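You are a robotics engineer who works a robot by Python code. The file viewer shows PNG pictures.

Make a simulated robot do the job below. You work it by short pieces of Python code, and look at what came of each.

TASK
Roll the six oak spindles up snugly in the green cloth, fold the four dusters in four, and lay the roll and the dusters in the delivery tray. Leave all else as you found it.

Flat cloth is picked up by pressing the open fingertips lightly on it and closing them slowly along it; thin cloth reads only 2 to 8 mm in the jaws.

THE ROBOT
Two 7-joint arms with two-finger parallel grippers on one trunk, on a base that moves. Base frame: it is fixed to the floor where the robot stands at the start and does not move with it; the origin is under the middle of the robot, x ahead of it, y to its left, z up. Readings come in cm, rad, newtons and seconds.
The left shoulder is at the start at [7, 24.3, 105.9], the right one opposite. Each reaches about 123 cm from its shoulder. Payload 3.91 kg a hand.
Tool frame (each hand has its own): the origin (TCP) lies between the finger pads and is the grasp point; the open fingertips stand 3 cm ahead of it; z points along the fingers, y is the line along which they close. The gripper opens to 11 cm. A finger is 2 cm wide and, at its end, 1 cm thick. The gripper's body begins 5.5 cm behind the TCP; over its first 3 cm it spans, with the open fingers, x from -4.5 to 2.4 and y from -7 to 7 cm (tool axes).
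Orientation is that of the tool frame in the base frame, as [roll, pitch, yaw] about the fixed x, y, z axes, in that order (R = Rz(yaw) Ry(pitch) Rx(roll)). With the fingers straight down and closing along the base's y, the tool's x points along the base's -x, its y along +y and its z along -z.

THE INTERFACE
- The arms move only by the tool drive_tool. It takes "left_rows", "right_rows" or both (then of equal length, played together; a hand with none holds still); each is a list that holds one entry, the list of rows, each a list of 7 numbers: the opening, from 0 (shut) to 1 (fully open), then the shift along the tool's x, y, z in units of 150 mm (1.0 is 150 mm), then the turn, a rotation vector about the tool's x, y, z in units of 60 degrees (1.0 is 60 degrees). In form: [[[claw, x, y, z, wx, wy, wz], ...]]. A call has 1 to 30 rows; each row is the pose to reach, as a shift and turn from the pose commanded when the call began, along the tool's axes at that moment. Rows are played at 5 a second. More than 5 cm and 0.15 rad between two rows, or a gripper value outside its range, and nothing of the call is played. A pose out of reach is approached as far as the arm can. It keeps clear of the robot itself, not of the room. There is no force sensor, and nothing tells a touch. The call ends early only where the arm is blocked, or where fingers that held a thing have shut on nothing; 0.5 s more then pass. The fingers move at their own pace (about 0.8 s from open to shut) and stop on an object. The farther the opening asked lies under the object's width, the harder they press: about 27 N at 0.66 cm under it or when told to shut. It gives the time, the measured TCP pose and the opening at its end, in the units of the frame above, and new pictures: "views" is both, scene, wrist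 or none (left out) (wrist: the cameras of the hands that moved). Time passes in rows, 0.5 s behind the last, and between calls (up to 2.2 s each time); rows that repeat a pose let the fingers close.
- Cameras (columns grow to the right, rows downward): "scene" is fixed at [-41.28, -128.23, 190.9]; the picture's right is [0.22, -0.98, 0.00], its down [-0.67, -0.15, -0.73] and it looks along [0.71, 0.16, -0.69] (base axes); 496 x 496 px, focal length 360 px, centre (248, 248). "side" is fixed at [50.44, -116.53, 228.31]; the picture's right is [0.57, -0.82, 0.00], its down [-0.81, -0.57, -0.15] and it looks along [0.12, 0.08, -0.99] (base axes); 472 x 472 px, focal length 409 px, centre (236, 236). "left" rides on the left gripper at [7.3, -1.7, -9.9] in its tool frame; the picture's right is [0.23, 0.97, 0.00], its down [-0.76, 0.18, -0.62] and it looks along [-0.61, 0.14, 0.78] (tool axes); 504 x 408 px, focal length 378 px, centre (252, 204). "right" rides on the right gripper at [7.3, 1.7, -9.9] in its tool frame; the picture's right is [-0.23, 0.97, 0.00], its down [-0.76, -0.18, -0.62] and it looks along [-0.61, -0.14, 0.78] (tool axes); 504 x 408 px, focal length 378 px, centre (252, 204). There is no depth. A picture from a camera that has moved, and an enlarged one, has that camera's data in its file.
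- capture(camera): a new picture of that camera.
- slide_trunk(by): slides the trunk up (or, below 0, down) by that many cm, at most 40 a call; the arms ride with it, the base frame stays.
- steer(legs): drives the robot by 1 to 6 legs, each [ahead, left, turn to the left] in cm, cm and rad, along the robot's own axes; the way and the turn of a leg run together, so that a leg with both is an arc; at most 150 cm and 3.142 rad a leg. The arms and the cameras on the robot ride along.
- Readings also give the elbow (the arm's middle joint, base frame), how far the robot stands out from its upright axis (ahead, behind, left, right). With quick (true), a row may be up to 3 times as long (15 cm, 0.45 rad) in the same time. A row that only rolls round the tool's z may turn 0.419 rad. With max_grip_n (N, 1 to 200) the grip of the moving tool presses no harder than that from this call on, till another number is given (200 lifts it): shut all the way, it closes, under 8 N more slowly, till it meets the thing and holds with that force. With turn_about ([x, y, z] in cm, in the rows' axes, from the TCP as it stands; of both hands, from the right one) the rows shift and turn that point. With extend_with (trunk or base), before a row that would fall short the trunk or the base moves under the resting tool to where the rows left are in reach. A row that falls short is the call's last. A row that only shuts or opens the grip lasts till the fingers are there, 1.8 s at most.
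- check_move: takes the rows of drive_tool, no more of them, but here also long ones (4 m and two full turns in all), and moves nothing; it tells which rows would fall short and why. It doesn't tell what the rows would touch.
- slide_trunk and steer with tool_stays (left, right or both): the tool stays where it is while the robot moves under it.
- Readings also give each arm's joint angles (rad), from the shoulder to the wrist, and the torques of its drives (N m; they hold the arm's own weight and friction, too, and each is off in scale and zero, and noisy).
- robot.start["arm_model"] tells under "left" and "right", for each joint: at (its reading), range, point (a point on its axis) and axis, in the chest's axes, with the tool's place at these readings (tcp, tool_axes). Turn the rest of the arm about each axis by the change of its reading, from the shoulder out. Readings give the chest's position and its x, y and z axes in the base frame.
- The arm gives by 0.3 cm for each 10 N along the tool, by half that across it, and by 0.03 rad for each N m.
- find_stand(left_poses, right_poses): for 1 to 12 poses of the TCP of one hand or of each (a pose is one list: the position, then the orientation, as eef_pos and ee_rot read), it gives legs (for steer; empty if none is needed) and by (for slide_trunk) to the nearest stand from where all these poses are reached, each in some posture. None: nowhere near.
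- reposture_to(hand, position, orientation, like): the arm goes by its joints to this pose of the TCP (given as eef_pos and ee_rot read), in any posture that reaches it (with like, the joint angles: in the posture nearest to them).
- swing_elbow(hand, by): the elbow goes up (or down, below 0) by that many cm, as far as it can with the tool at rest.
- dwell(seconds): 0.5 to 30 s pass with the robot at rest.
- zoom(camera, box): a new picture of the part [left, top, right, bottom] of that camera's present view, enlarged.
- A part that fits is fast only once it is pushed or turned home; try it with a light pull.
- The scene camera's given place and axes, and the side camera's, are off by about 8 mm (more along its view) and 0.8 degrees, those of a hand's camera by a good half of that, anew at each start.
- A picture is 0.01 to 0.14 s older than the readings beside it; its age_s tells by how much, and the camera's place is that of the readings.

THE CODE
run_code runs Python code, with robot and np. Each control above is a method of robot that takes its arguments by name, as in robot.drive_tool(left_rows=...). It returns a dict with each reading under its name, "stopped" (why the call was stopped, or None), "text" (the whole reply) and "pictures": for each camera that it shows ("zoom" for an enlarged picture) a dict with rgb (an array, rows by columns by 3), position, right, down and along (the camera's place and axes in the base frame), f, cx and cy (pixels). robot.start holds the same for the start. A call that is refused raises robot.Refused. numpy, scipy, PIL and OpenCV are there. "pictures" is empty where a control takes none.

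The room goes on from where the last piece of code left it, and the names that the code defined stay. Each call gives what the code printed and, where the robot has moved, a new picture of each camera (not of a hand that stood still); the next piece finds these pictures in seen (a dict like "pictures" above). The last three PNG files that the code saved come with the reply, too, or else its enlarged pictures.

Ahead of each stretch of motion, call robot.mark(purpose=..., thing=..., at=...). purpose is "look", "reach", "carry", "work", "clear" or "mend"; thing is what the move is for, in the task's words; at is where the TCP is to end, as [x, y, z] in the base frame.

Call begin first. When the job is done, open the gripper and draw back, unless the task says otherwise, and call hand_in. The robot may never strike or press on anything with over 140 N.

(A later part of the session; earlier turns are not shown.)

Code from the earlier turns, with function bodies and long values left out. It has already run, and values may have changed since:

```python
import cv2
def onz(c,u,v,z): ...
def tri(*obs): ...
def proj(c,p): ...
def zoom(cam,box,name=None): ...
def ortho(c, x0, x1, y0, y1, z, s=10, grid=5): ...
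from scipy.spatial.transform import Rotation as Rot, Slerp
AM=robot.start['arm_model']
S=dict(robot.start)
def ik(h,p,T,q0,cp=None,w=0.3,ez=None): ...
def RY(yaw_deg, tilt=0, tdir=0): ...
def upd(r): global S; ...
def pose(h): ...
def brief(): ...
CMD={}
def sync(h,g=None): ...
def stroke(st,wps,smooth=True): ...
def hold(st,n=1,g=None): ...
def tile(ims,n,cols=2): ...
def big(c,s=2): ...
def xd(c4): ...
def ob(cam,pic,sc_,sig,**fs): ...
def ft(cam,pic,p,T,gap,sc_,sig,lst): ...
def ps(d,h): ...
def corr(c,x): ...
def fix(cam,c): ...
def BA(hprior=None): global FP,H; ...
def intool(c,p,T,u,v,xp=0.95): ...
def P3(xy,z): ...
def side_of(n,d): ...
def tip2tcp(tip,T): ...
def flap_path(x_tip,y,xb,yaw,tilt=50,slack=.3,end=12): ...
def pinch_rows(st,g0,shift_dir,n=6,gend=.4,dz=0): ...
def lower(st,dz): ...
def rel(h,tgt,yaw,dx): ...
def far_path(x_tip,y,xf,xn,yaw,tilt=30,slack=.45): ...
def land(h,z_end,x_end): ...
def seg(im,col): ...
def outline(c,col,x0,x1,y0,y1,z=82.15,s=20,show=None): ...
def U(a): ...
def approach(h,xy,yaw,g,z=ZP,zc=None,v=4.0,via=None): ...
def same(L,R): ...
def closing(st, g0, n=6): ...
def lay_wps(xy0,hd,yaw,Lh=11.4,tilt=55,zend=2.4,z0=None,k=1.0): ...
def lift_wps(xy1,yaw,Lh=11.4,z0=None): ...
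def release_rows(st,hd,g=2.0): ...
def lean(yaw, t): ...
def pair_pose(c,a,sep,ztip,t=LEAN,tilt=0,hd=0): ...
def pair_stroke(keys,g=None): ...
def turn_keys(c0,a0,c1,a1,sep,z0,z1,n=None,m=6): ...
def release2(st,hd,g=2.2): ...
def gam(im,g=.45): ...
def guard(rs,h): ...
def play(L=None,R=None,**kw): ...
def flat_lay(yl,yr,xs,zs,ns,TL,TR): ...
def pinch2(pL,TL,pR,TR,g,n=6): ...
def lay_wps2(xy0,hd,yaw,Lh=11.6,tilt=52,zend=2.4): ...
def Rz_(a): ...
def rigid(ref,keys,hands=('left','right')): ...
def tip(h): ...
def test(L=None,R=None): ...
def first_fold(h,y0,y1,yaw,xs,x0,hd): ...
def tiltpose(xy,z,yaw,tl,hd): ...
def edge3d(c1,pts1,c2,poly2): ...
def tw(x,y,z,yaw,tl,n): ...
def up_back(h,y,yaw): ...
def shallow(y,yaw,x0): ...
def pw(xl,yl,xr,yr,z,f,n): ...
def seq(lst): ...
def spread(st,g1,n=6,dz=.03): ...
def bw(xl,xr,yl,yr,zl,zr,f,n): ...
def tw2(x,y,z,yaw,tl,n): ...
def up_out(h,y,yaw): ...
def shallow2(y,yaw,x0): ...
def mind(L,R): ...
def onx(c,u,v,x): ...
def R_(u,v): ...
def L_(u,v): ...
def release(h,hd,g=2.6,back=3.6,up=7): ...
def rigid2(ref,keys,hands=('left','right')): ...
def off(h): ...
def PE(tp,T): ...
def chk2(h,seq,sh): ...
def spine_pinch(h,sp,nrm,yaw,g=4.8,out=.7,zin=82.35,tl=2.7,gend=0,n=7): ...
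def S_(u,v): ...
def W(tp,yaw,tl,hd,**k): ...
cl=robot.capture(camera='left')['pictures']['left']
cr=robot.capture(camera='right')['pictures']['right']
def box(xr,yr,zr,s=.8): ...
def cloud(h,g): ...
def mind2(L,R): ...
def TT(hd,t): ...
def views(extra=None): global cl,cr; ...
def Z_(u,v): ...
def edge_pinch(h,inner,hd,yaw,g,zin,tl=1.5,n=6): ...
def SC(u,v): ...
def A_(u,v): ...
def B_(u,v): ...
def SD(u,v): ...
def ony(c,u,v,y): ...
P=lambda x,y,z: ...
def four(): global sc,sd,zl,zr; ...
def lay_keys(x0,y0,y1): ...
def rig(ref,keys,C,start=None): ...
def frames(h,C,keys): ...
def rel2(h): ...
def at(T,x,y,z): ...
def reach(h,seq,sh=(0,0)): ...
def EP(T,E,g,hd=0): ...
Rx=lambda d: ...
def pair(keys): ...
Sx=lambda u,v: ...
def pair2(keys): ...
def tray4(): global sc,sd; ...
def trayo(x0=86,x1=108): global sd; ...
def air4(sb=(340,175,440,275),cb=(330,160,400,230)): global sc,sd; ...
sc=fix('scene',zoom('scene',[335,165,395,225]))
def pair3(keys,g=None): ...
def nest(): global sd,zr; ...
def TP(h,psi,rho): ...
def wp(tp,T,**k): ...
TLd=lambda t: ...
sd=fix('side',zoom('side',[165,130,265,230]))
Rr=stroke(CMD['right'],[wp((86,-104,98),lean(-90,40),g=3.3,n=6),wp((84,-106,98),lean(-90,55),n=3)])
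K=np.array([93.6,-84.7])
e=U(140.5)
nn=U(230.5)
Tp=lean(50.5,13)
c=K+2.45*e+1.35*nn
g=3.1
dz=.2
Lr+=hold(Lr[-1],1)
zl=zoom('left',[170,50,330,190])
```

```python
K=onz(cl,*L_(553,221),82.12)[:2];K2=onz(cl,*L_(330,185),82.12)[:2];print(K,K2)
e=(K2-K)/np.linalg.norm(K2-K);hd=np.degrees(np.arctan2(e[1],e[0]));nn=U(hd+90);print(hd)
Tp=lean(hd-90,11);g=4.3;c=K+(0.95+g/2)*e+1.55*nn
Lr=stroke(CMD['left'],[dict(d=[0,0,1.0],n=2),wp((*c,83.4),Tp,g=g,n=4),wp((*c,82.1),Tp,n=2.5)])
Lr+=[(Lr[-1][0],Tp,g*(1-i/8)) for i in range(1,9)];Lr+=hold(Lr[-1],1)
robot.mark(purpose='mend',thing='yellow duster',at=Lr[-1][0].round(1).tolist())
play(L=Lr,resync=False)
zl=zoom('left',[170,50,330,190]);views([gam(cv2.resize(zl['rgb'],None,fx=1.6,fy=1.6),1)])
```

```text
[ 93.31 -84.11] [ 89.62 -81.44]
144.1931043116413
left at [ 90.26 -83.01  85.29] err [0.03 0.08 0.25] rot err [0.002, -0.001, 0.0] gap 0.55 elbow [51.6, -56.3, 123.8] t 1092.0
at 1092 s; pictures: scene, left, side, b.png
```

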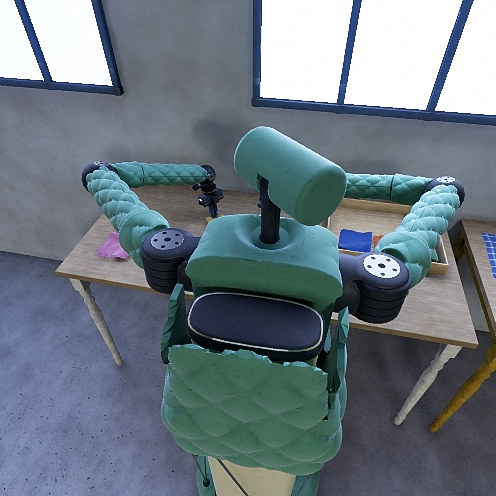

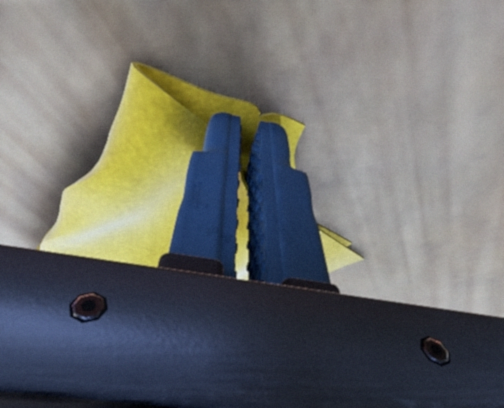

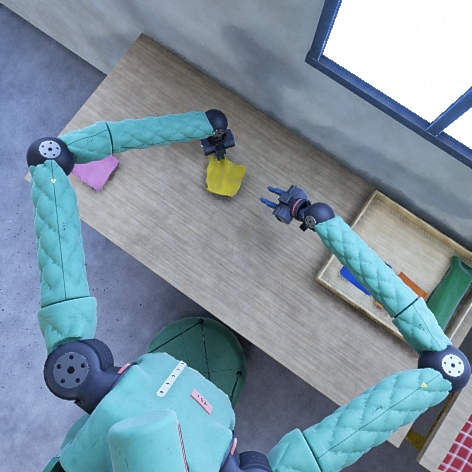

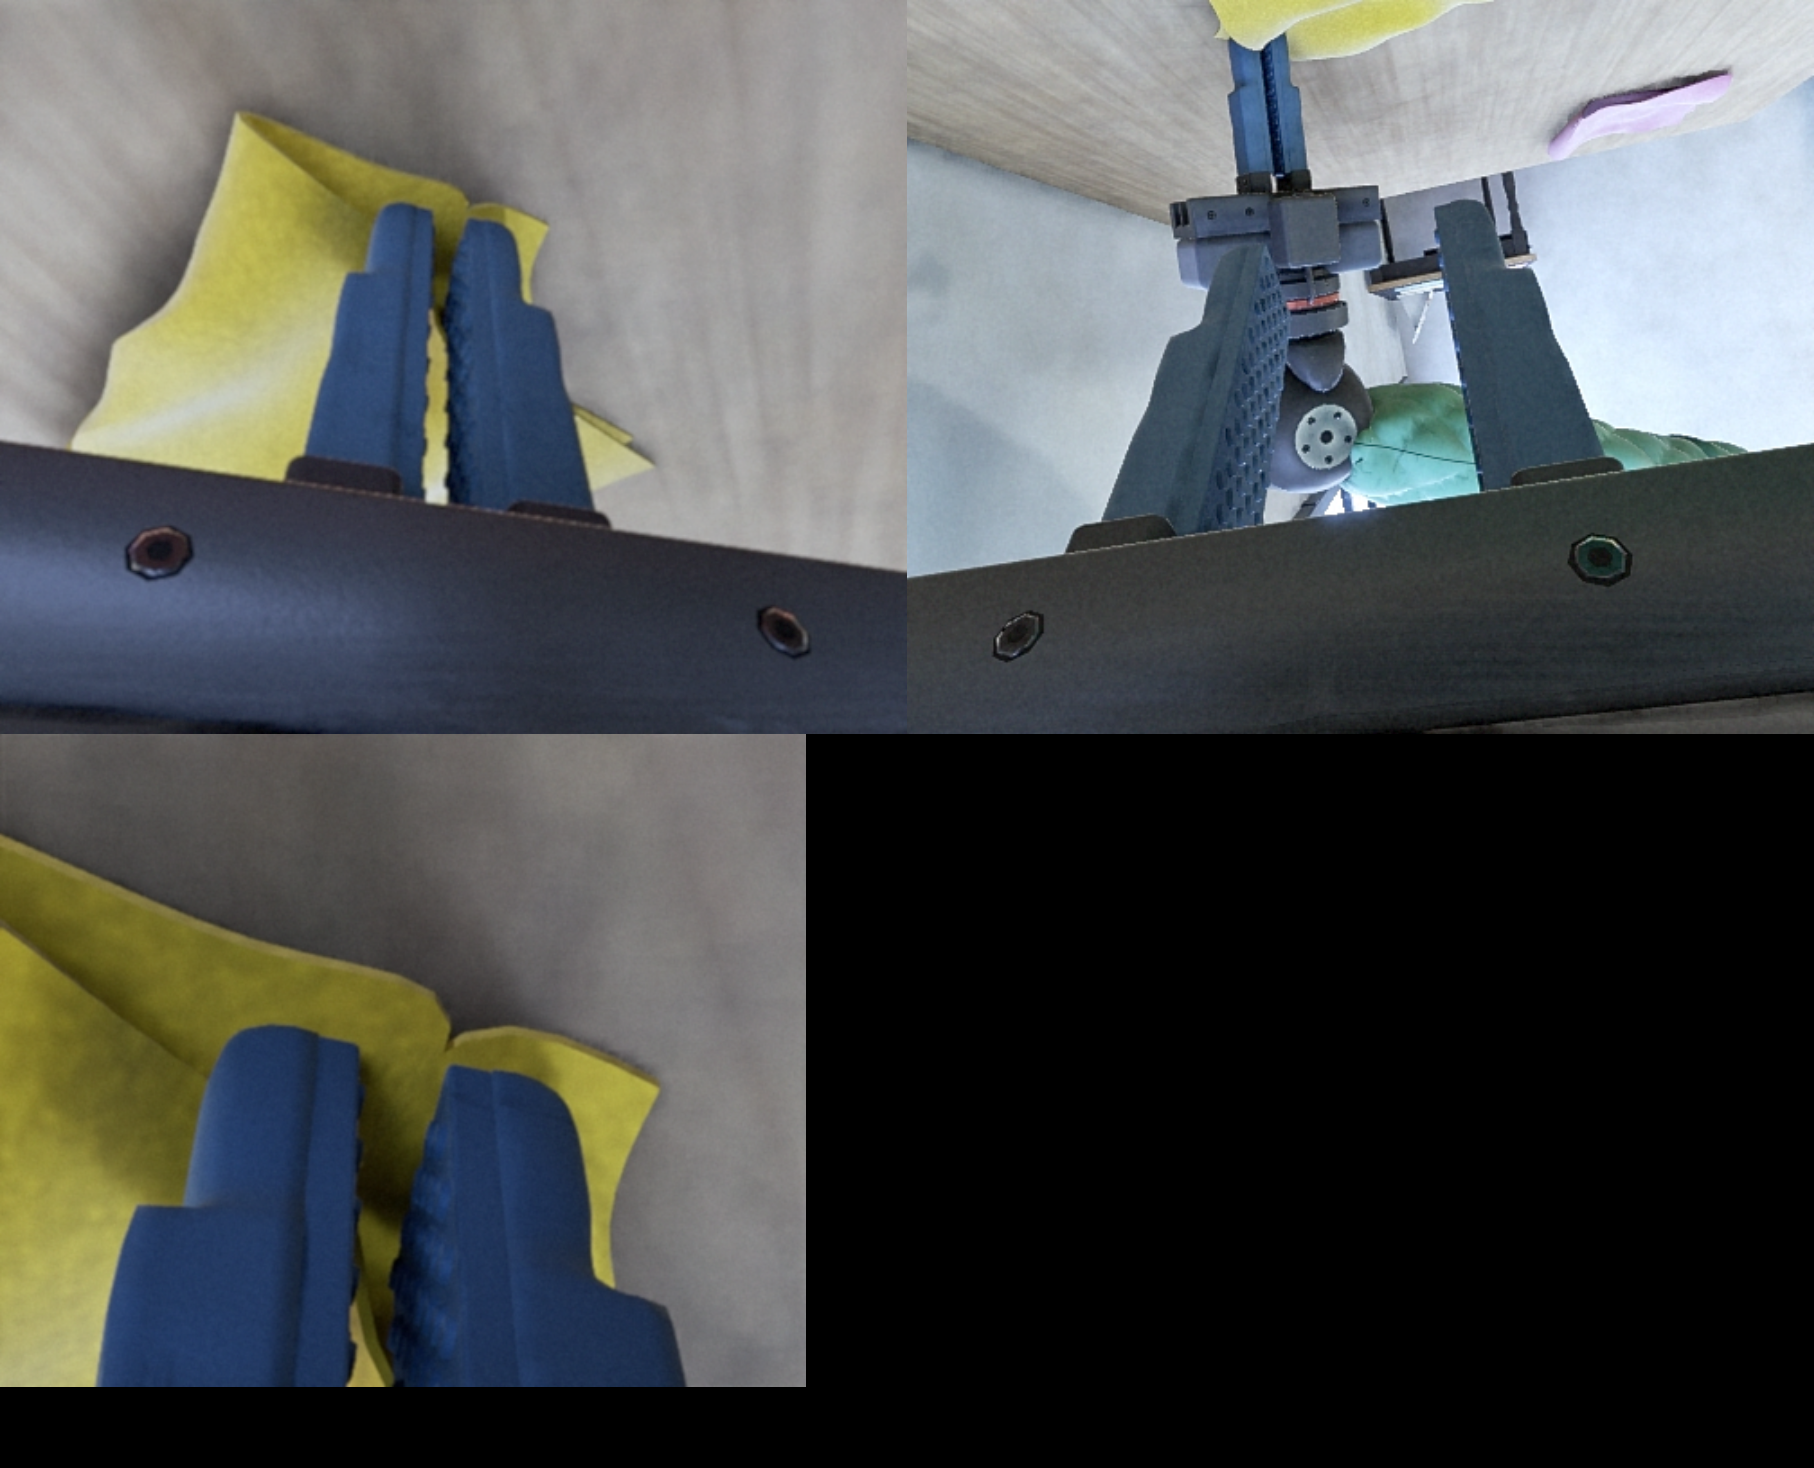

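```python
Lr=stroke(CMD['left'],[dict(d=[0,0,.9],n=3),dict(d=[0,1.0,4.0],n=4)])
robot.mark(purpose='mend',thing='yellow duster',at=Lr[-1][0].round(1).tolist())
play(L=Lr,resync=False)
zl=zoom('left',[170,50,330,190]);zr=zoom('right',[130,0,290,120]);views([gam(cv2.resize(i['rgb'],None,fx=1.6,fy=1.6),1) for i in (zl,zr)])
```

```text
left at [ 90.22 -82.    89.83] err [-0.01  0.09 -0.11] rot err [0.0, 0.0, 0.002] gap 0.14 elbow [50.5, -55.1, 125.8] t 1094.1
at 1094 s; pictures: scene, left, side, b.png
```

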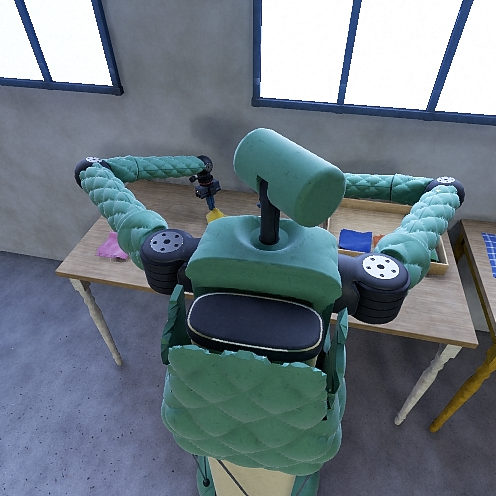

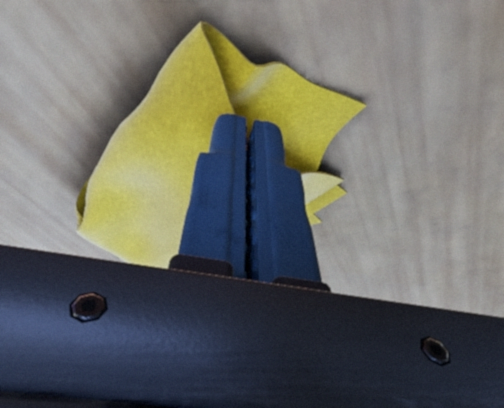

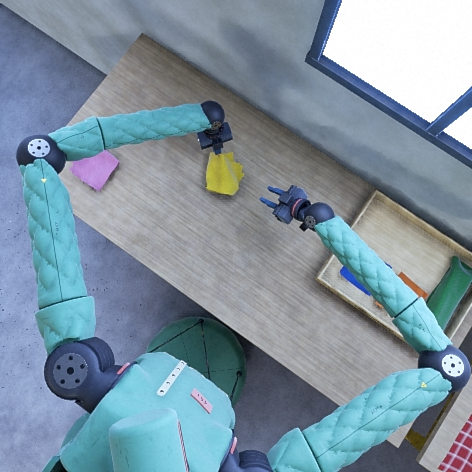

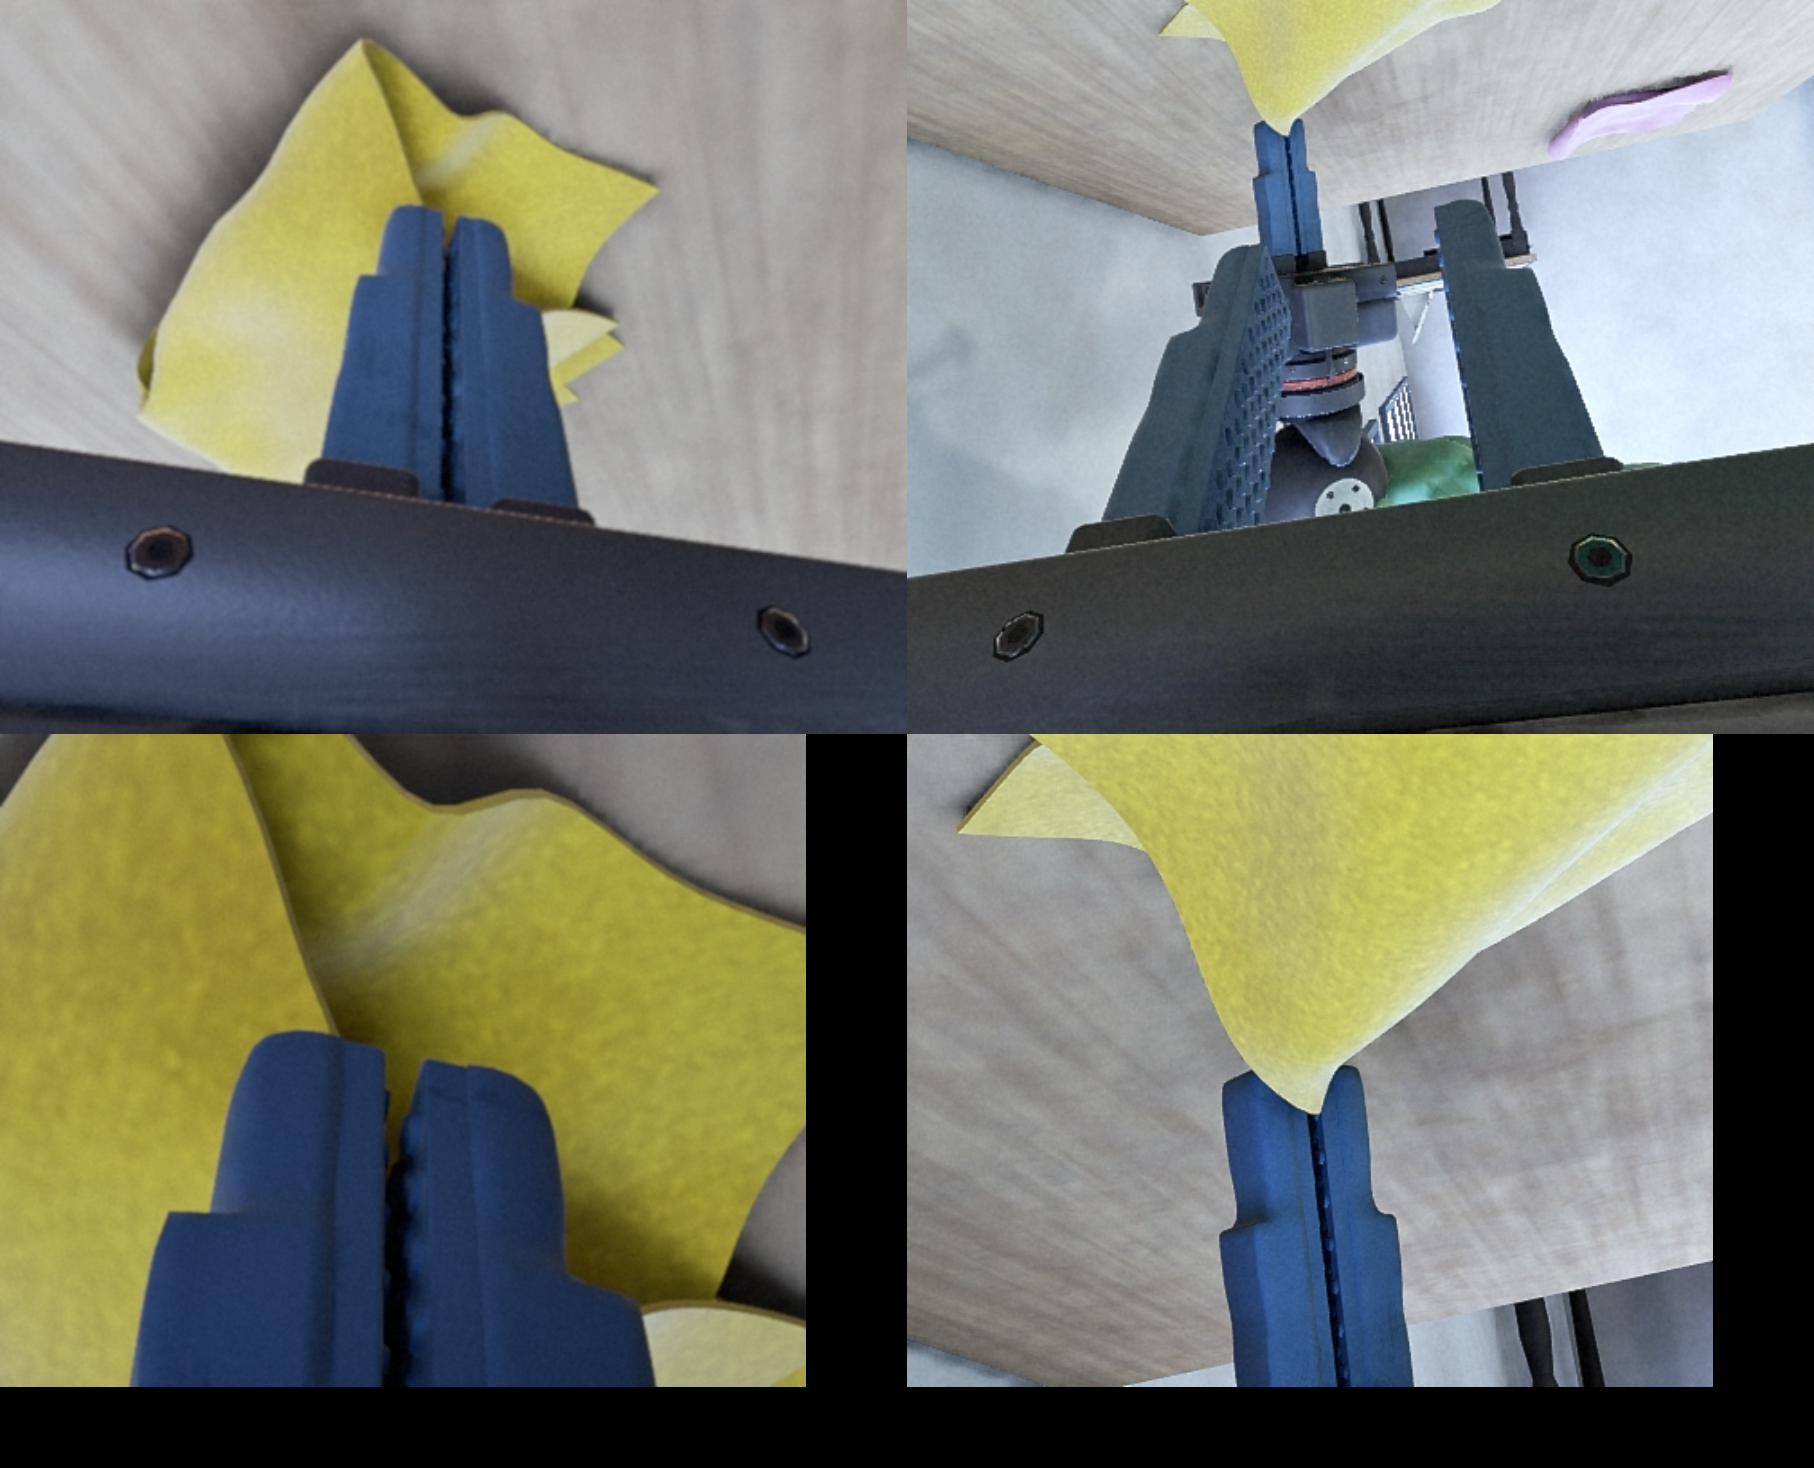

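```python
Lr=stroke(CMD['left'],[wp((89,-82,95),lean(52,6),n=5),wp((87.5,-80,106),lean(50,2),n=6),wp((86,-78,117),lean(50,0),n=6)])
Rr=stroke(CMD['right'],[wp((85,-104,101),lean(-90,62),n=6),wp((87,-98,110),lean(-90,76),n=11)])
print(mind2(Lr,Rr)); test(Lr,Rr)
robot.mark(purpose='mend',thing='yellow duster',at=Lr[-1][0].round(1).tolist())
play(L=Lr,R=Rr,resync=False)
def hang4(cb=(160,145,240,225),sb=(170,100,250,180)):
    global sc,sd
    sc=fix('scene',zoom('scene',list(cb)));sd=fix('side',zoom('side',list(sb)))
    views([gam(cv2.resize(i['rgb'],None,fx=1.5,fy=1.5),.8) for i in (sd,sc)])
hang4()
```

```text
(17.05, 5, [-5.5, 3.5, -7.5], [-1.0, -2.7, 3.0])
left 19 rows; max step 1.88 0.019
right 19 rows; max step 0.94 0.022
every row is in reach
left at [ 86.03 -78.   120.  ] err [0.03 0.   0.  ] rot err [0.004, 0.005, 0.001] gap 0.14 elbow [43.0, -50.9, 137.6] t 1099.0
right at [  87.02 -100.93  110.65] err [ 0.02 -0.02 -0.08] rot err [-0.001, -0.004, 0.001] gap 3.39 elbow [65.5, -165.4, 115.5] t 1099.0
at 1101 s; pictures: scene, right, left, side, b.png
```

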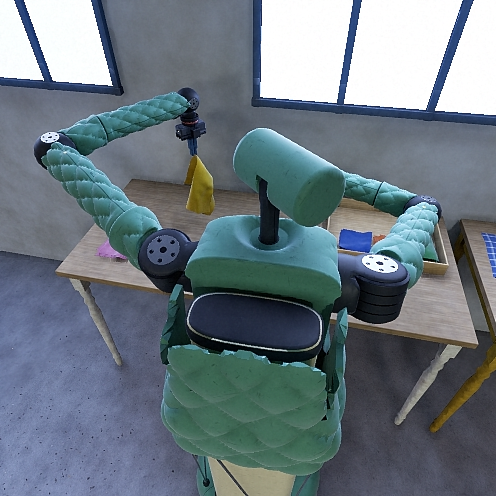

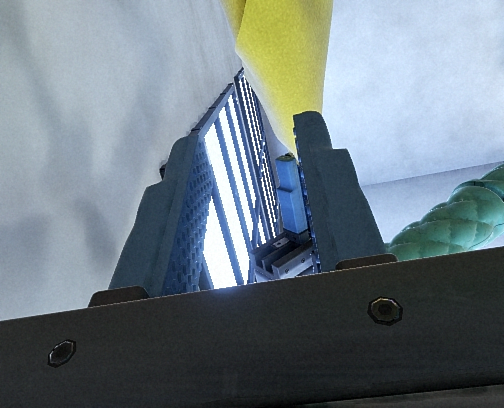

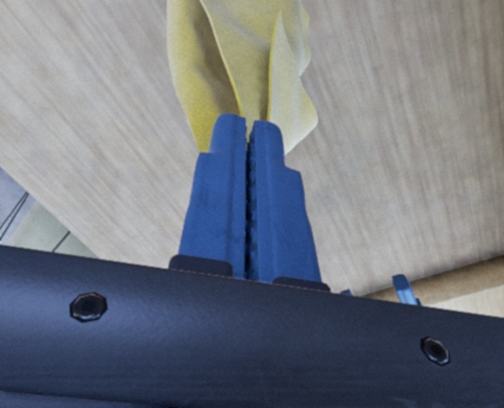

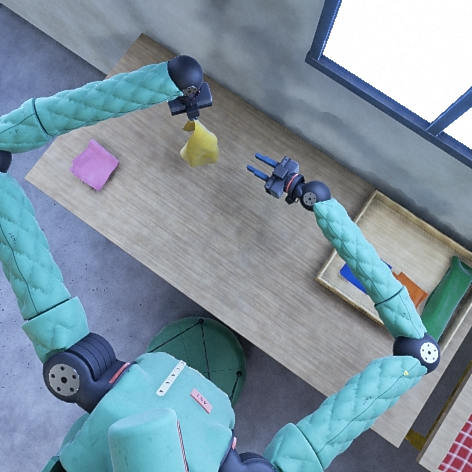

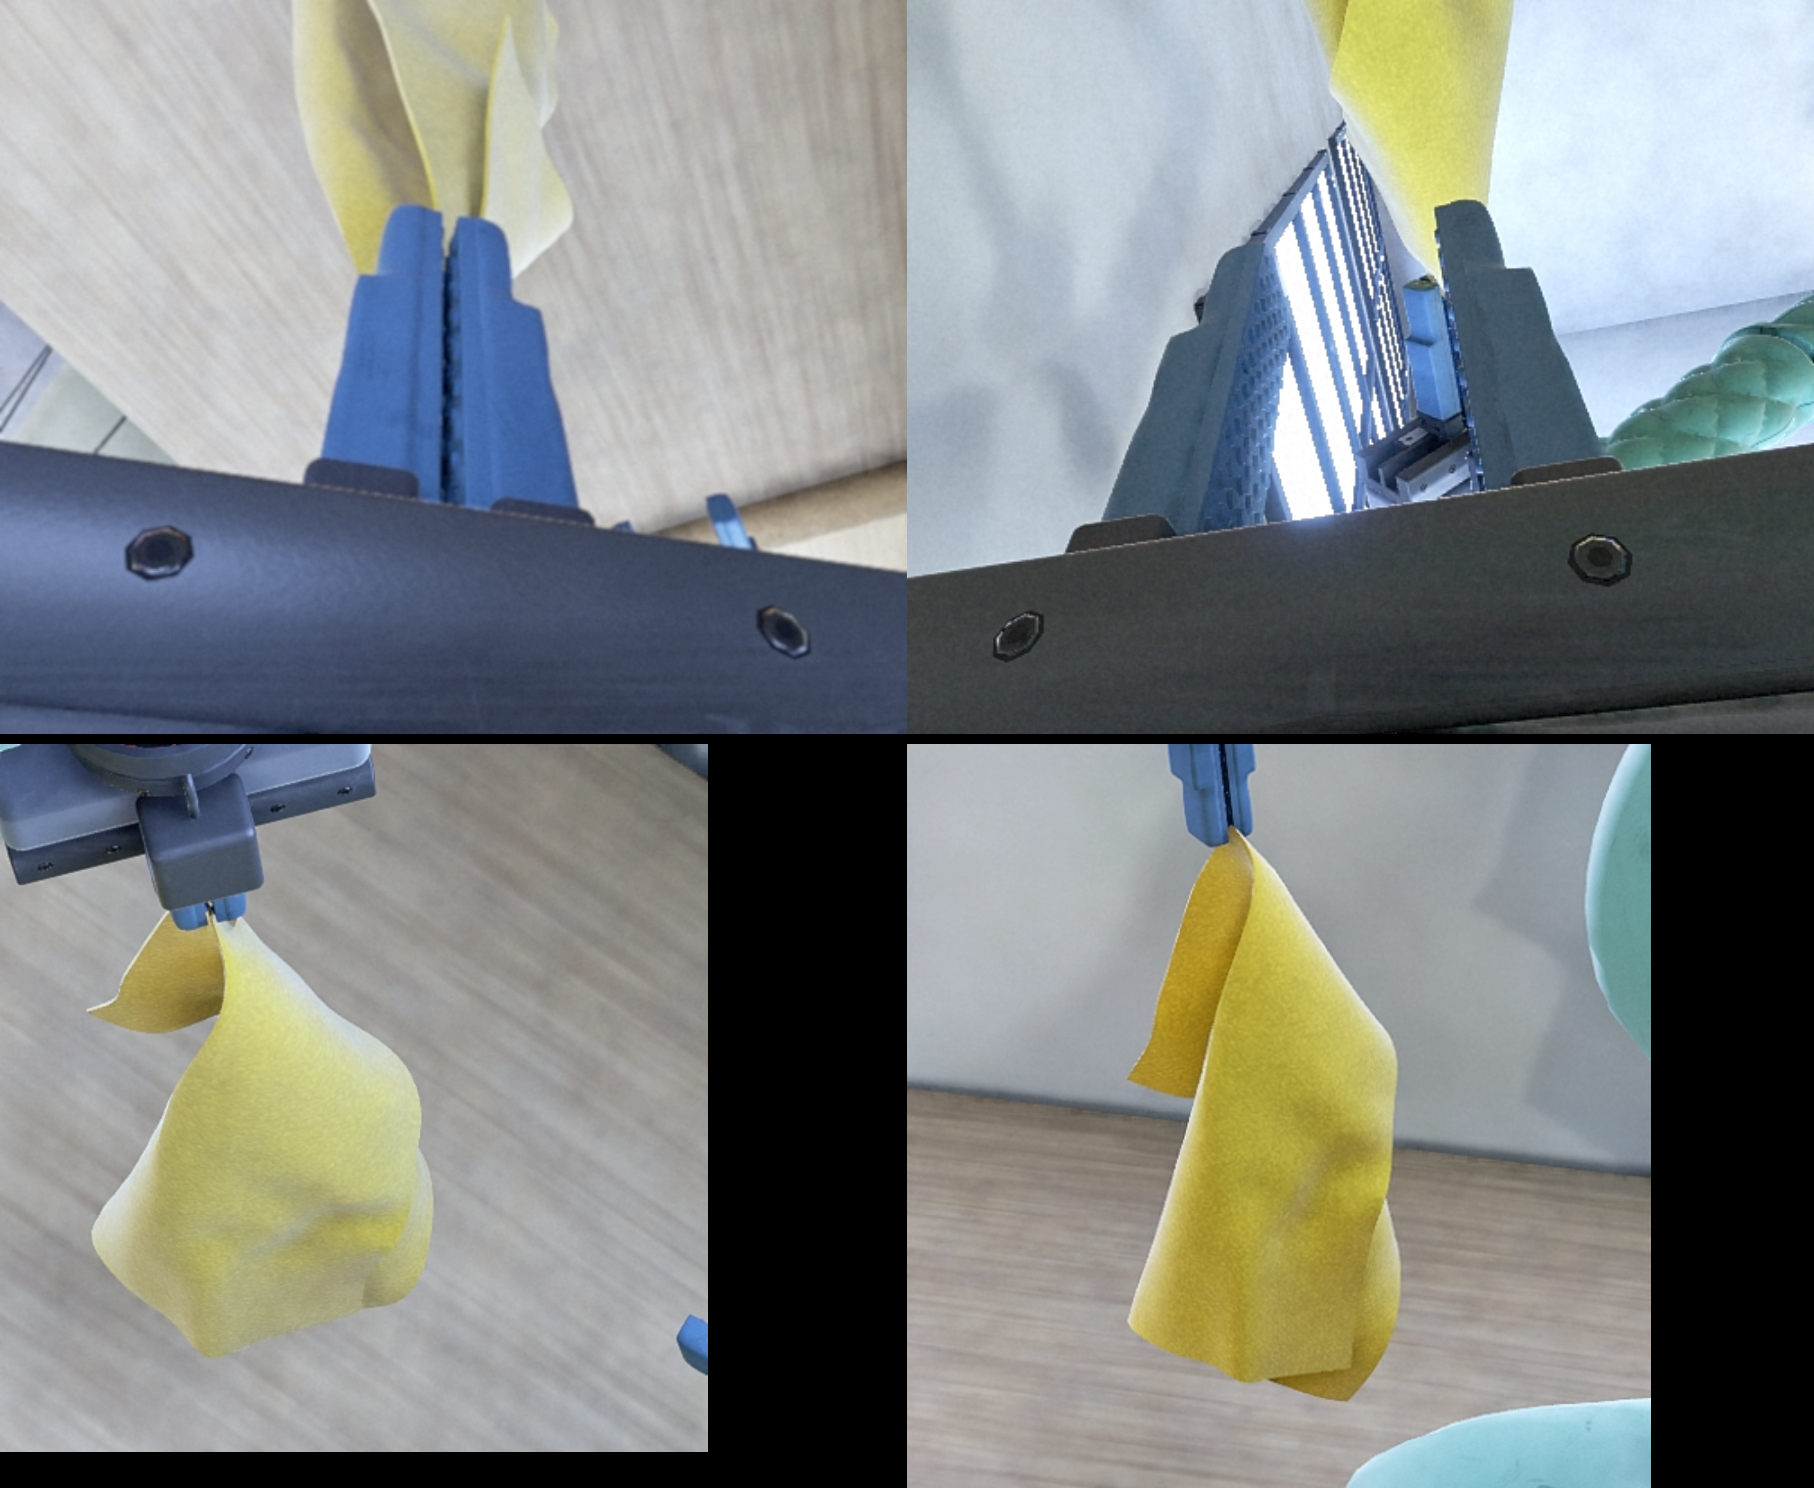

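```python
Dx=lambda u,v:(u/1.5,(v-744)/1.5)
print('far corner',tri((sd,*Dx(88,1010)),(sc,*Sx(1128,1078))))
for z in (112,110,109,108,106):
    p=onz(cl,*L_(508,18),z);print(z,p.round(1),round(float(np.linalg.norm(p-np.array([85.4,-78.8,117]))),1),(proj(cr,p)*1.8+[907,0]).round(),(proj(sc,p)*1.5+[907,744]).round(),(proj(sd,p)*1.5+[0,744]).round())
print('bulge',tri((sc,*Sx(1396,1050)),(sd,*Dx(415,1080))),tri((cl,*L_(572,215)),(sc,*Sx(1396,1050))))
print('bottom',tri((sc,*Sx(1348,1400)),(sd,*Dx(395,1302))),tri((sc,*Sx(1130,1322)),(sd,*Dx(93,1235))))
z1=zoom('left',[200,0,340,140]);z2=zoom('right',[190,0,350,160])
tile([gam(cv2.resize(i['rgb'],None,fx=1.7,fy=1.7),1.3) for i in (z1,z2)],'a.png')
```

```text
far corner (array([ 83.81, -72.75, 105.06]), [0.02, 0.02])
112 [ 89.  -75.2 112. ] 7.1 [1357.  189.] [1197.  894.] [211. 848.]
110 [ 88.9 -75.6 110. ] 8.5 [1350.  152.] [1210.  934.] [225. 882.]
109 [ 88.9 -75.8 109. ] 9.2 [1346.  132.] [1216.  954.] [232. 899.]
108 [ 88.9 -76.  108. ] 10.0 [1341.  112.] [1223.  974.] [239. 915.]
106 [ 88.8 -76.5 106. ] 11.8 [1333.   70.] [1235. 1012.] [252. 947.]
bulge (array([ 88.36, -84.13, 105.25]), [0.26, 0.26]) (array([ 88.26, -84.31, 105.2 ]), [0.14, 0.14])
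bottom (array([ 85.83, -82.37,  85.92]), [1.16, 1.16]) (array([ 79.34, -73.72,  94.26]), [0.68, 0.68])
at 1102 s; pictures: a.png
```

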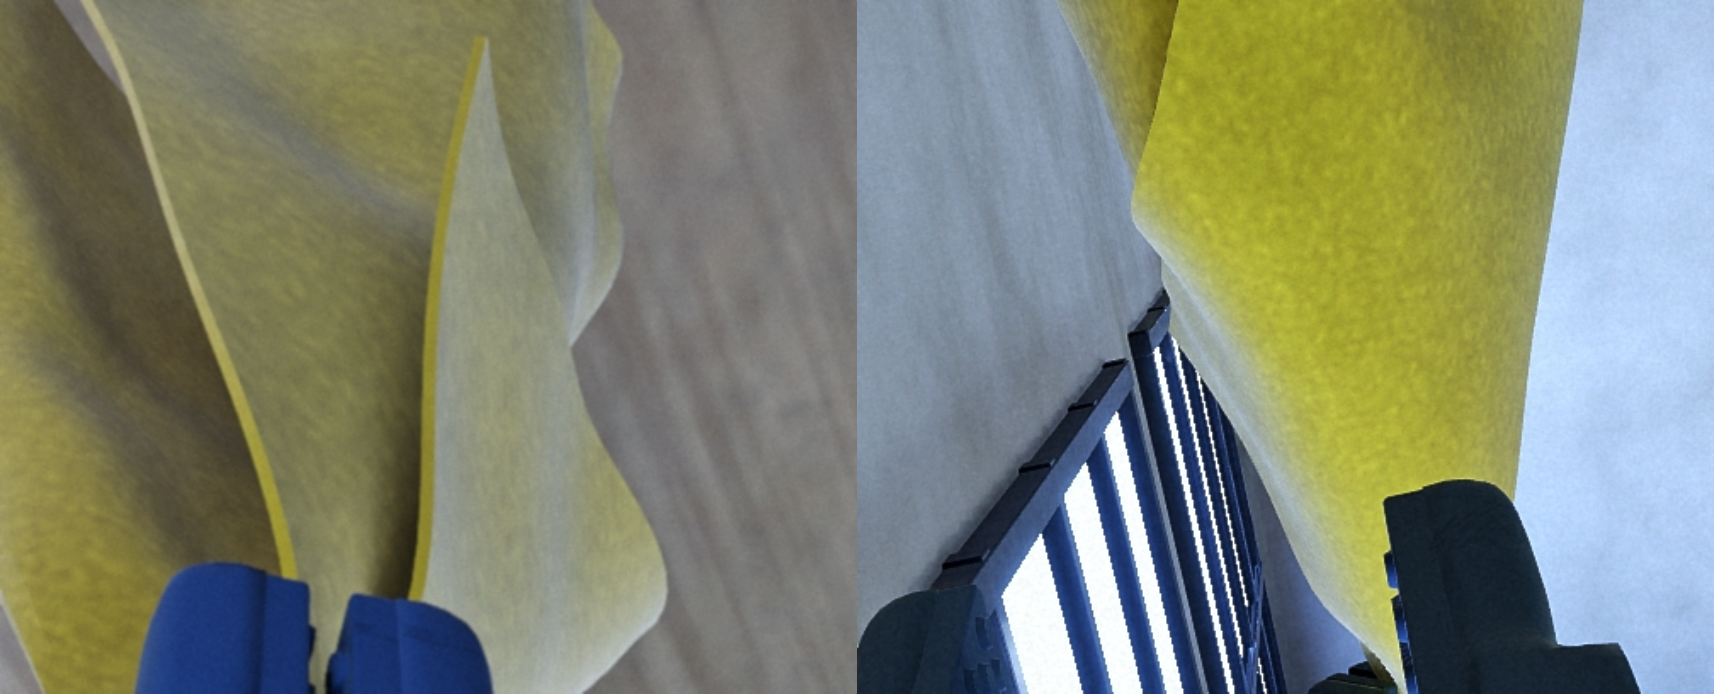

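```python
Lr=stroke(CMD['left'],[wp((86,-78,117),RY(58),n=2),wp((86,-78,117),RY(115),n=7.5),wp((86,-78,117),RY(172),n=7.5),wp((86,-78,117),RY(180),n=2)])
Rr=stroke(CMD['right'],[wp((79,-93,110),lean(-118,78),n=9),wp((74,-86,110),lean(-140,80),n=10)])
print(mind2(Lr,Rr)); test(Lr,Rr)
robot.mark(purpose='mend',thing='yellow duster',at=Rr[-1][0].round(1).tolist())
play(L=Lr,R=Rr,resync=False)
hang4((160,140,230,210),(165,105,235,175)); brief()
```

```text
(14.06, 19, [1.0, -1.0, 3.0], [-1.0, -1.6, 3.0])
left 21 rows; max step 0.0 0.133
right 21 rows; max step 1.2 0.054
every row is in reach
STOPPED stopped in row 16 (right hand): the arm was blocked; the commanded pose is now the measured one
t 1107.4 stopped stopped in row 16 (right hand): the arm was blocked; the commanded pose is now the measured one base [9.14, -121.25, 0.026]
  left [85.91, -77.97, 119.96] [-3.14, -0.005, 2.548] gap 0.14 elbow [42.9, -51.2, 138.8] q [1.997, 1.03, -1.897, 1.742, 1.782, -1.576, 0.058]
  right [75.19, -92.19, 110.62] [-3.081, 1.382, -2.176] gap 3.39 elbow [57.6, -151.8, 92.3] q [0.831, 0.208, -1.103, 2.046, 0.161, -0.915, 0.684]
Traceback (most recent call last):
  File "code347", line 5, in <module>
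    play(L=Lr,R=Rr,resync=False)
    ~~~~^^^^^^^^^^^^^^^^^^^^^^^^
  File "code85", line 14, in play
    return _play(L=L,R=R,**kw)
  File "code14", line 40, in play
    print('STOPPED',r['stopped']);brief();raise RuntimeError('stopped')
                                          ^^^^^^^^^^^^^^^^^^^^^^^^^^^^^
RuntimeError: stopped
at 1108 s; pictures: scene, right, left, side
```

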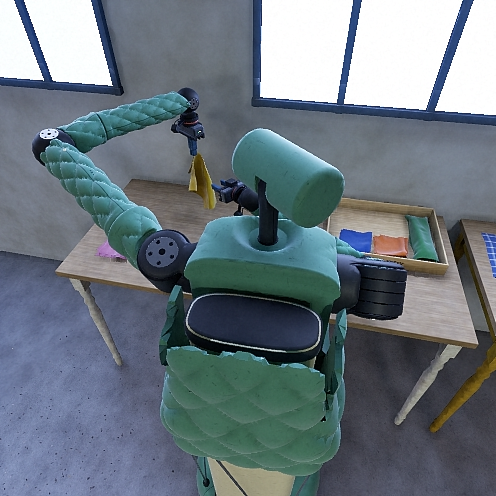

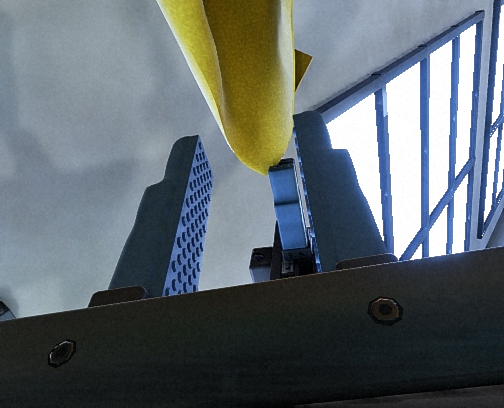

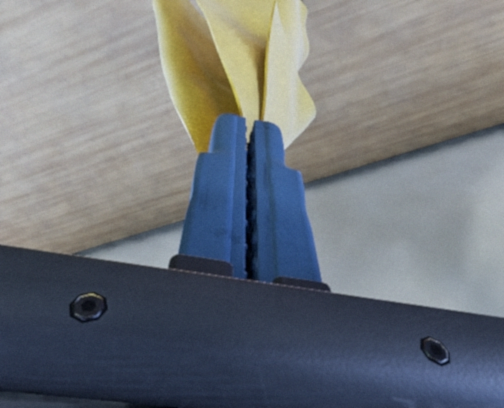

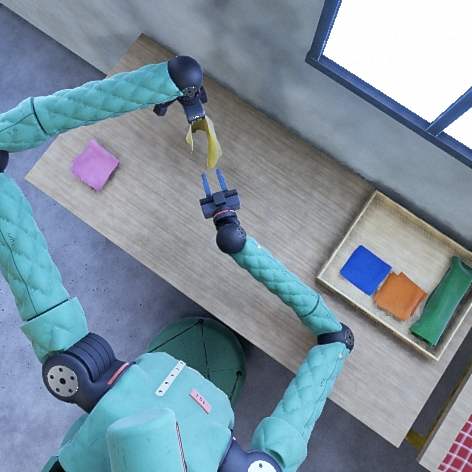

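```python
q_hit=list(S['right_joint angles']) if 'right_joint angles' in S else None
print([k for k in S if k.startswith('right')])
robot.mark(purpose='mend',thing='right elbow clear of the table',at=pose('right')[0].round(1).tolist())
r=upd(robot.swing_elbow(hand='right',by=32)); print(r['stopped'])
sync('right',3.3);sync('left',0);brief()
```

```text
['right_eef_pos', 'right_ee_rot', 'right_finger_gap', 'right_joint angles', 'right_joint torques', 'right_elbow', "right joints allow a turn about the tool's z of"]
None
t 1111.3 stopped None base [9.14, -121.24, 0.026]
  left [85.96, -78.06, 119.92] [-3.14, -0.007, 2.548] gap 0.14 elbow [42.9, -51.2, 139.0] q [1.993, 1.03, -1.899, 1.745, 1.778, -1.573, 0.059]
  right [75.19, -92.23, 110.6] [-3.087, 1.382, -2.183] gap 3.39 elbow [69.5, -156.2, 122.9] q [1.497, 0.302, -1.758, 2.046, -0.051, -0.871, 1.602]
at 1112 s; pictures: scene, side
```

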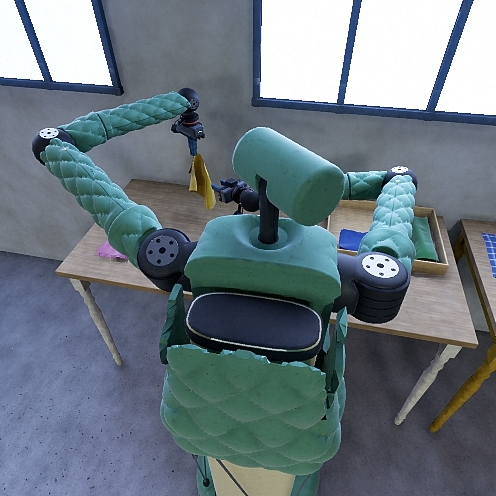

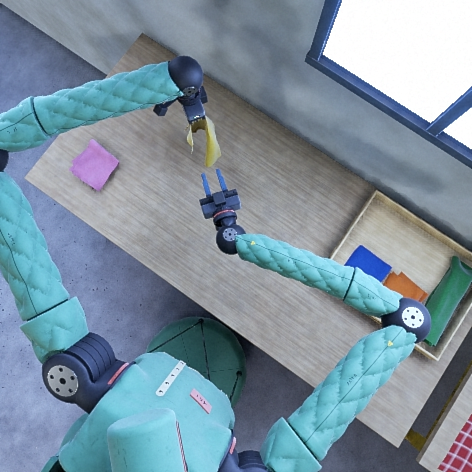

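```python
def jac(h,q):
    m=AM[h];R=np.eye(3);t=np.zeros(3);pts=[];axs=[]
    for i in range(7):
        p=np.array(m['point'][i]);a=np.array(m['axis'][i]);a=a/np.linalg.norm(a)
        pts.append(R@p+t);axs.append(R@a)
        Ri=Rot.from_rotvec(a*(q[i]-m['at'][i])).as_matrix();t=R@(p-Ri@p)+t;R=R@Ri
    C=np.array(S['chest axes']).T;cp=np.array(S['chest position'])
    tcp=C@(R@np.array(m['tcp'])+t)+cp;T=C@R@np.array(m['tool_axes']).T
    pts=np.array(pts)@C.T+cp;axs=np.array(axs)@C.T
    return tcp,T,pts,np.vstack([np.cross(axs,tcp-pts).T,30*axs.T])
def fore(h,rows,q=None,Wt=np.ones(7),sub=3):
    q=np.array(S[h+'_joint angles'] if q is None else q,float);out=[];rg=np.array(AM[h]['range'])
    p0,T0,_,_=jac(h,q)
    for p,T,*_ in rows:
        rv=Rot.from_matrix(T@T0.T).as_rotvec()
        for k in range(1,sub+1):
            pt=p0+(p-p0)*k/sub;Tt=Rot.from_rotvec(rv*k/sub).as_matrix()@T0
            for it in range(2):
                a,b,pts,J=jac(h,q);e=np.r_[pt-a,30*Rot.from_matrix(Tt@b.T).as_rotvec()]
                Jw=J*Wt;q=np.clip(q+Wt*(Jw.T@np.linalg.solve(Jw@Jw.T+.05*np.eye(6),e)),rg[:,0],rg[:,1])
        p0,T0=p,T;pts=jac(h,q)[2];out.append((q.copy(),pts[3],pts[5]))
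    return out
def line(h,qa,qb,n=12):
    pa,Ta,_,_=jac(h,np.array(qa));pb,Tb,_,_=jac(h,np.array(qb));sl=Slerp([0,1],Rot.from_matrix([Ta,Tb]))
    return [(pa+(pb-pa)*i/n,sl(i/n).as_matrix()) for i in range(1,n+1)]
qh=[0.831,0.208,-1.103,2.046,0.161,-0.915,0.684]
q1,_,el=ik('right',np.array([87.02,-100.93,110.65]),lean(-90,76),np.array(qh),w=.02,ez=115.5);print(q1.round(2),el)
cases=[('right',q1,qh),('right',[0.552,0.819,-0.749,2.138,-0.379,-0.782,1.243],[0.468,0.705,-0.628,2.084,-0.73,-0.656,1.388]),
('right',[1.3,-0.037,-1.593,1.667,1.264,-1.428,0.164],[1.073,-0.141,-1.367,1.038,1.941,-1.723,-0.276]),
('left',[1.134,1.443,-1.412,2.129,1.494,-1.272,-0.925],[1.236,1.031,-1.627,1.55,2.007,-1.95,-0.948]),
('right',[1.1,0.965,-1.442,2.086,-0.803,-1.033,1.892],[1.92,0.997,-2.124,2.056,1.751,-0.529,-0.204]),
('left',[1.377,-0.122,-1.576,1.656,0.822,-1.552,0.133],[1.134,1.443,-1.412,2.129,1.494,-1.272,-0.925]),
('left',[1.979,0.01,-2.023,1.766,0.648,-1.6,-1.059],[1.826,0.483,-1.848,1.765,1.382,-1.742,-0.794])]
for h,qa,qb in cases:
    o=fore(h,line(h,qa,qb),qa);print(h,'start',jac(h,np.array(qa))[2][3][2].round(1),'forecast',o[-1][1][2].round(1),'seen',jac(h,np.array(qb))[2][3][2].round(1))
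```

```text
[ 1.31  0.48 -1.45  1.67  2.29 -0.45 -0.99] [  65.66 -164.64  115.5 ]
right start 115.5 forecast 147.4 seen 92.8
right start 96.3 forecast 91.3 seen 91.2
right start 113.1 forecast 103.0 seen 102.9
left start 123.0 forecast 114.7 seen 116.6
right start 113.0 forecast 161.5 seen 137.1
left start 117.1 forecast 123.7 seen 123.0
left start 147.3 forecast 136.6 seen 138.6
at 1112 s; pictures: none, as the robot has not moved
```

```python
_play0=play
def play(L=None,R=None,resync=False,**kw):
    risky=False
    for h,r in(('left',L),('right',R)):
        if r:
            o=fore(h,r);ez=min(x[1][2] for x in o);q6=min(abs(x[0][5]) for x in o)
            if ez<103: raise RuntimeError(f'{h}: elbow forecast {ez:.0f}')
            if q6<.75: risky=True;print(h,'wrist nearly straight',round(q6,2),'elbow forecast',round(ez))
    if not risky: return _play0(L=L,R=R,resync=resync,**kw)
    if L and R: L,R=same(L,R)
    n=len(L or R)
    for a in range(0,n,3):
        if min(S['left_elbow'][2],S['right_elbow'][2])<110: raise RuntimeError(f'elbow low before row {a}')
        r=_play0(L=L[a:a+3] if L else None,R=R[a:a+3] if R else None,resync=False,**kw)
    return r
hang4((160,140,230,210),(165,105,235,175))
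```

```text
at 1112 s; pictures: b.png
```

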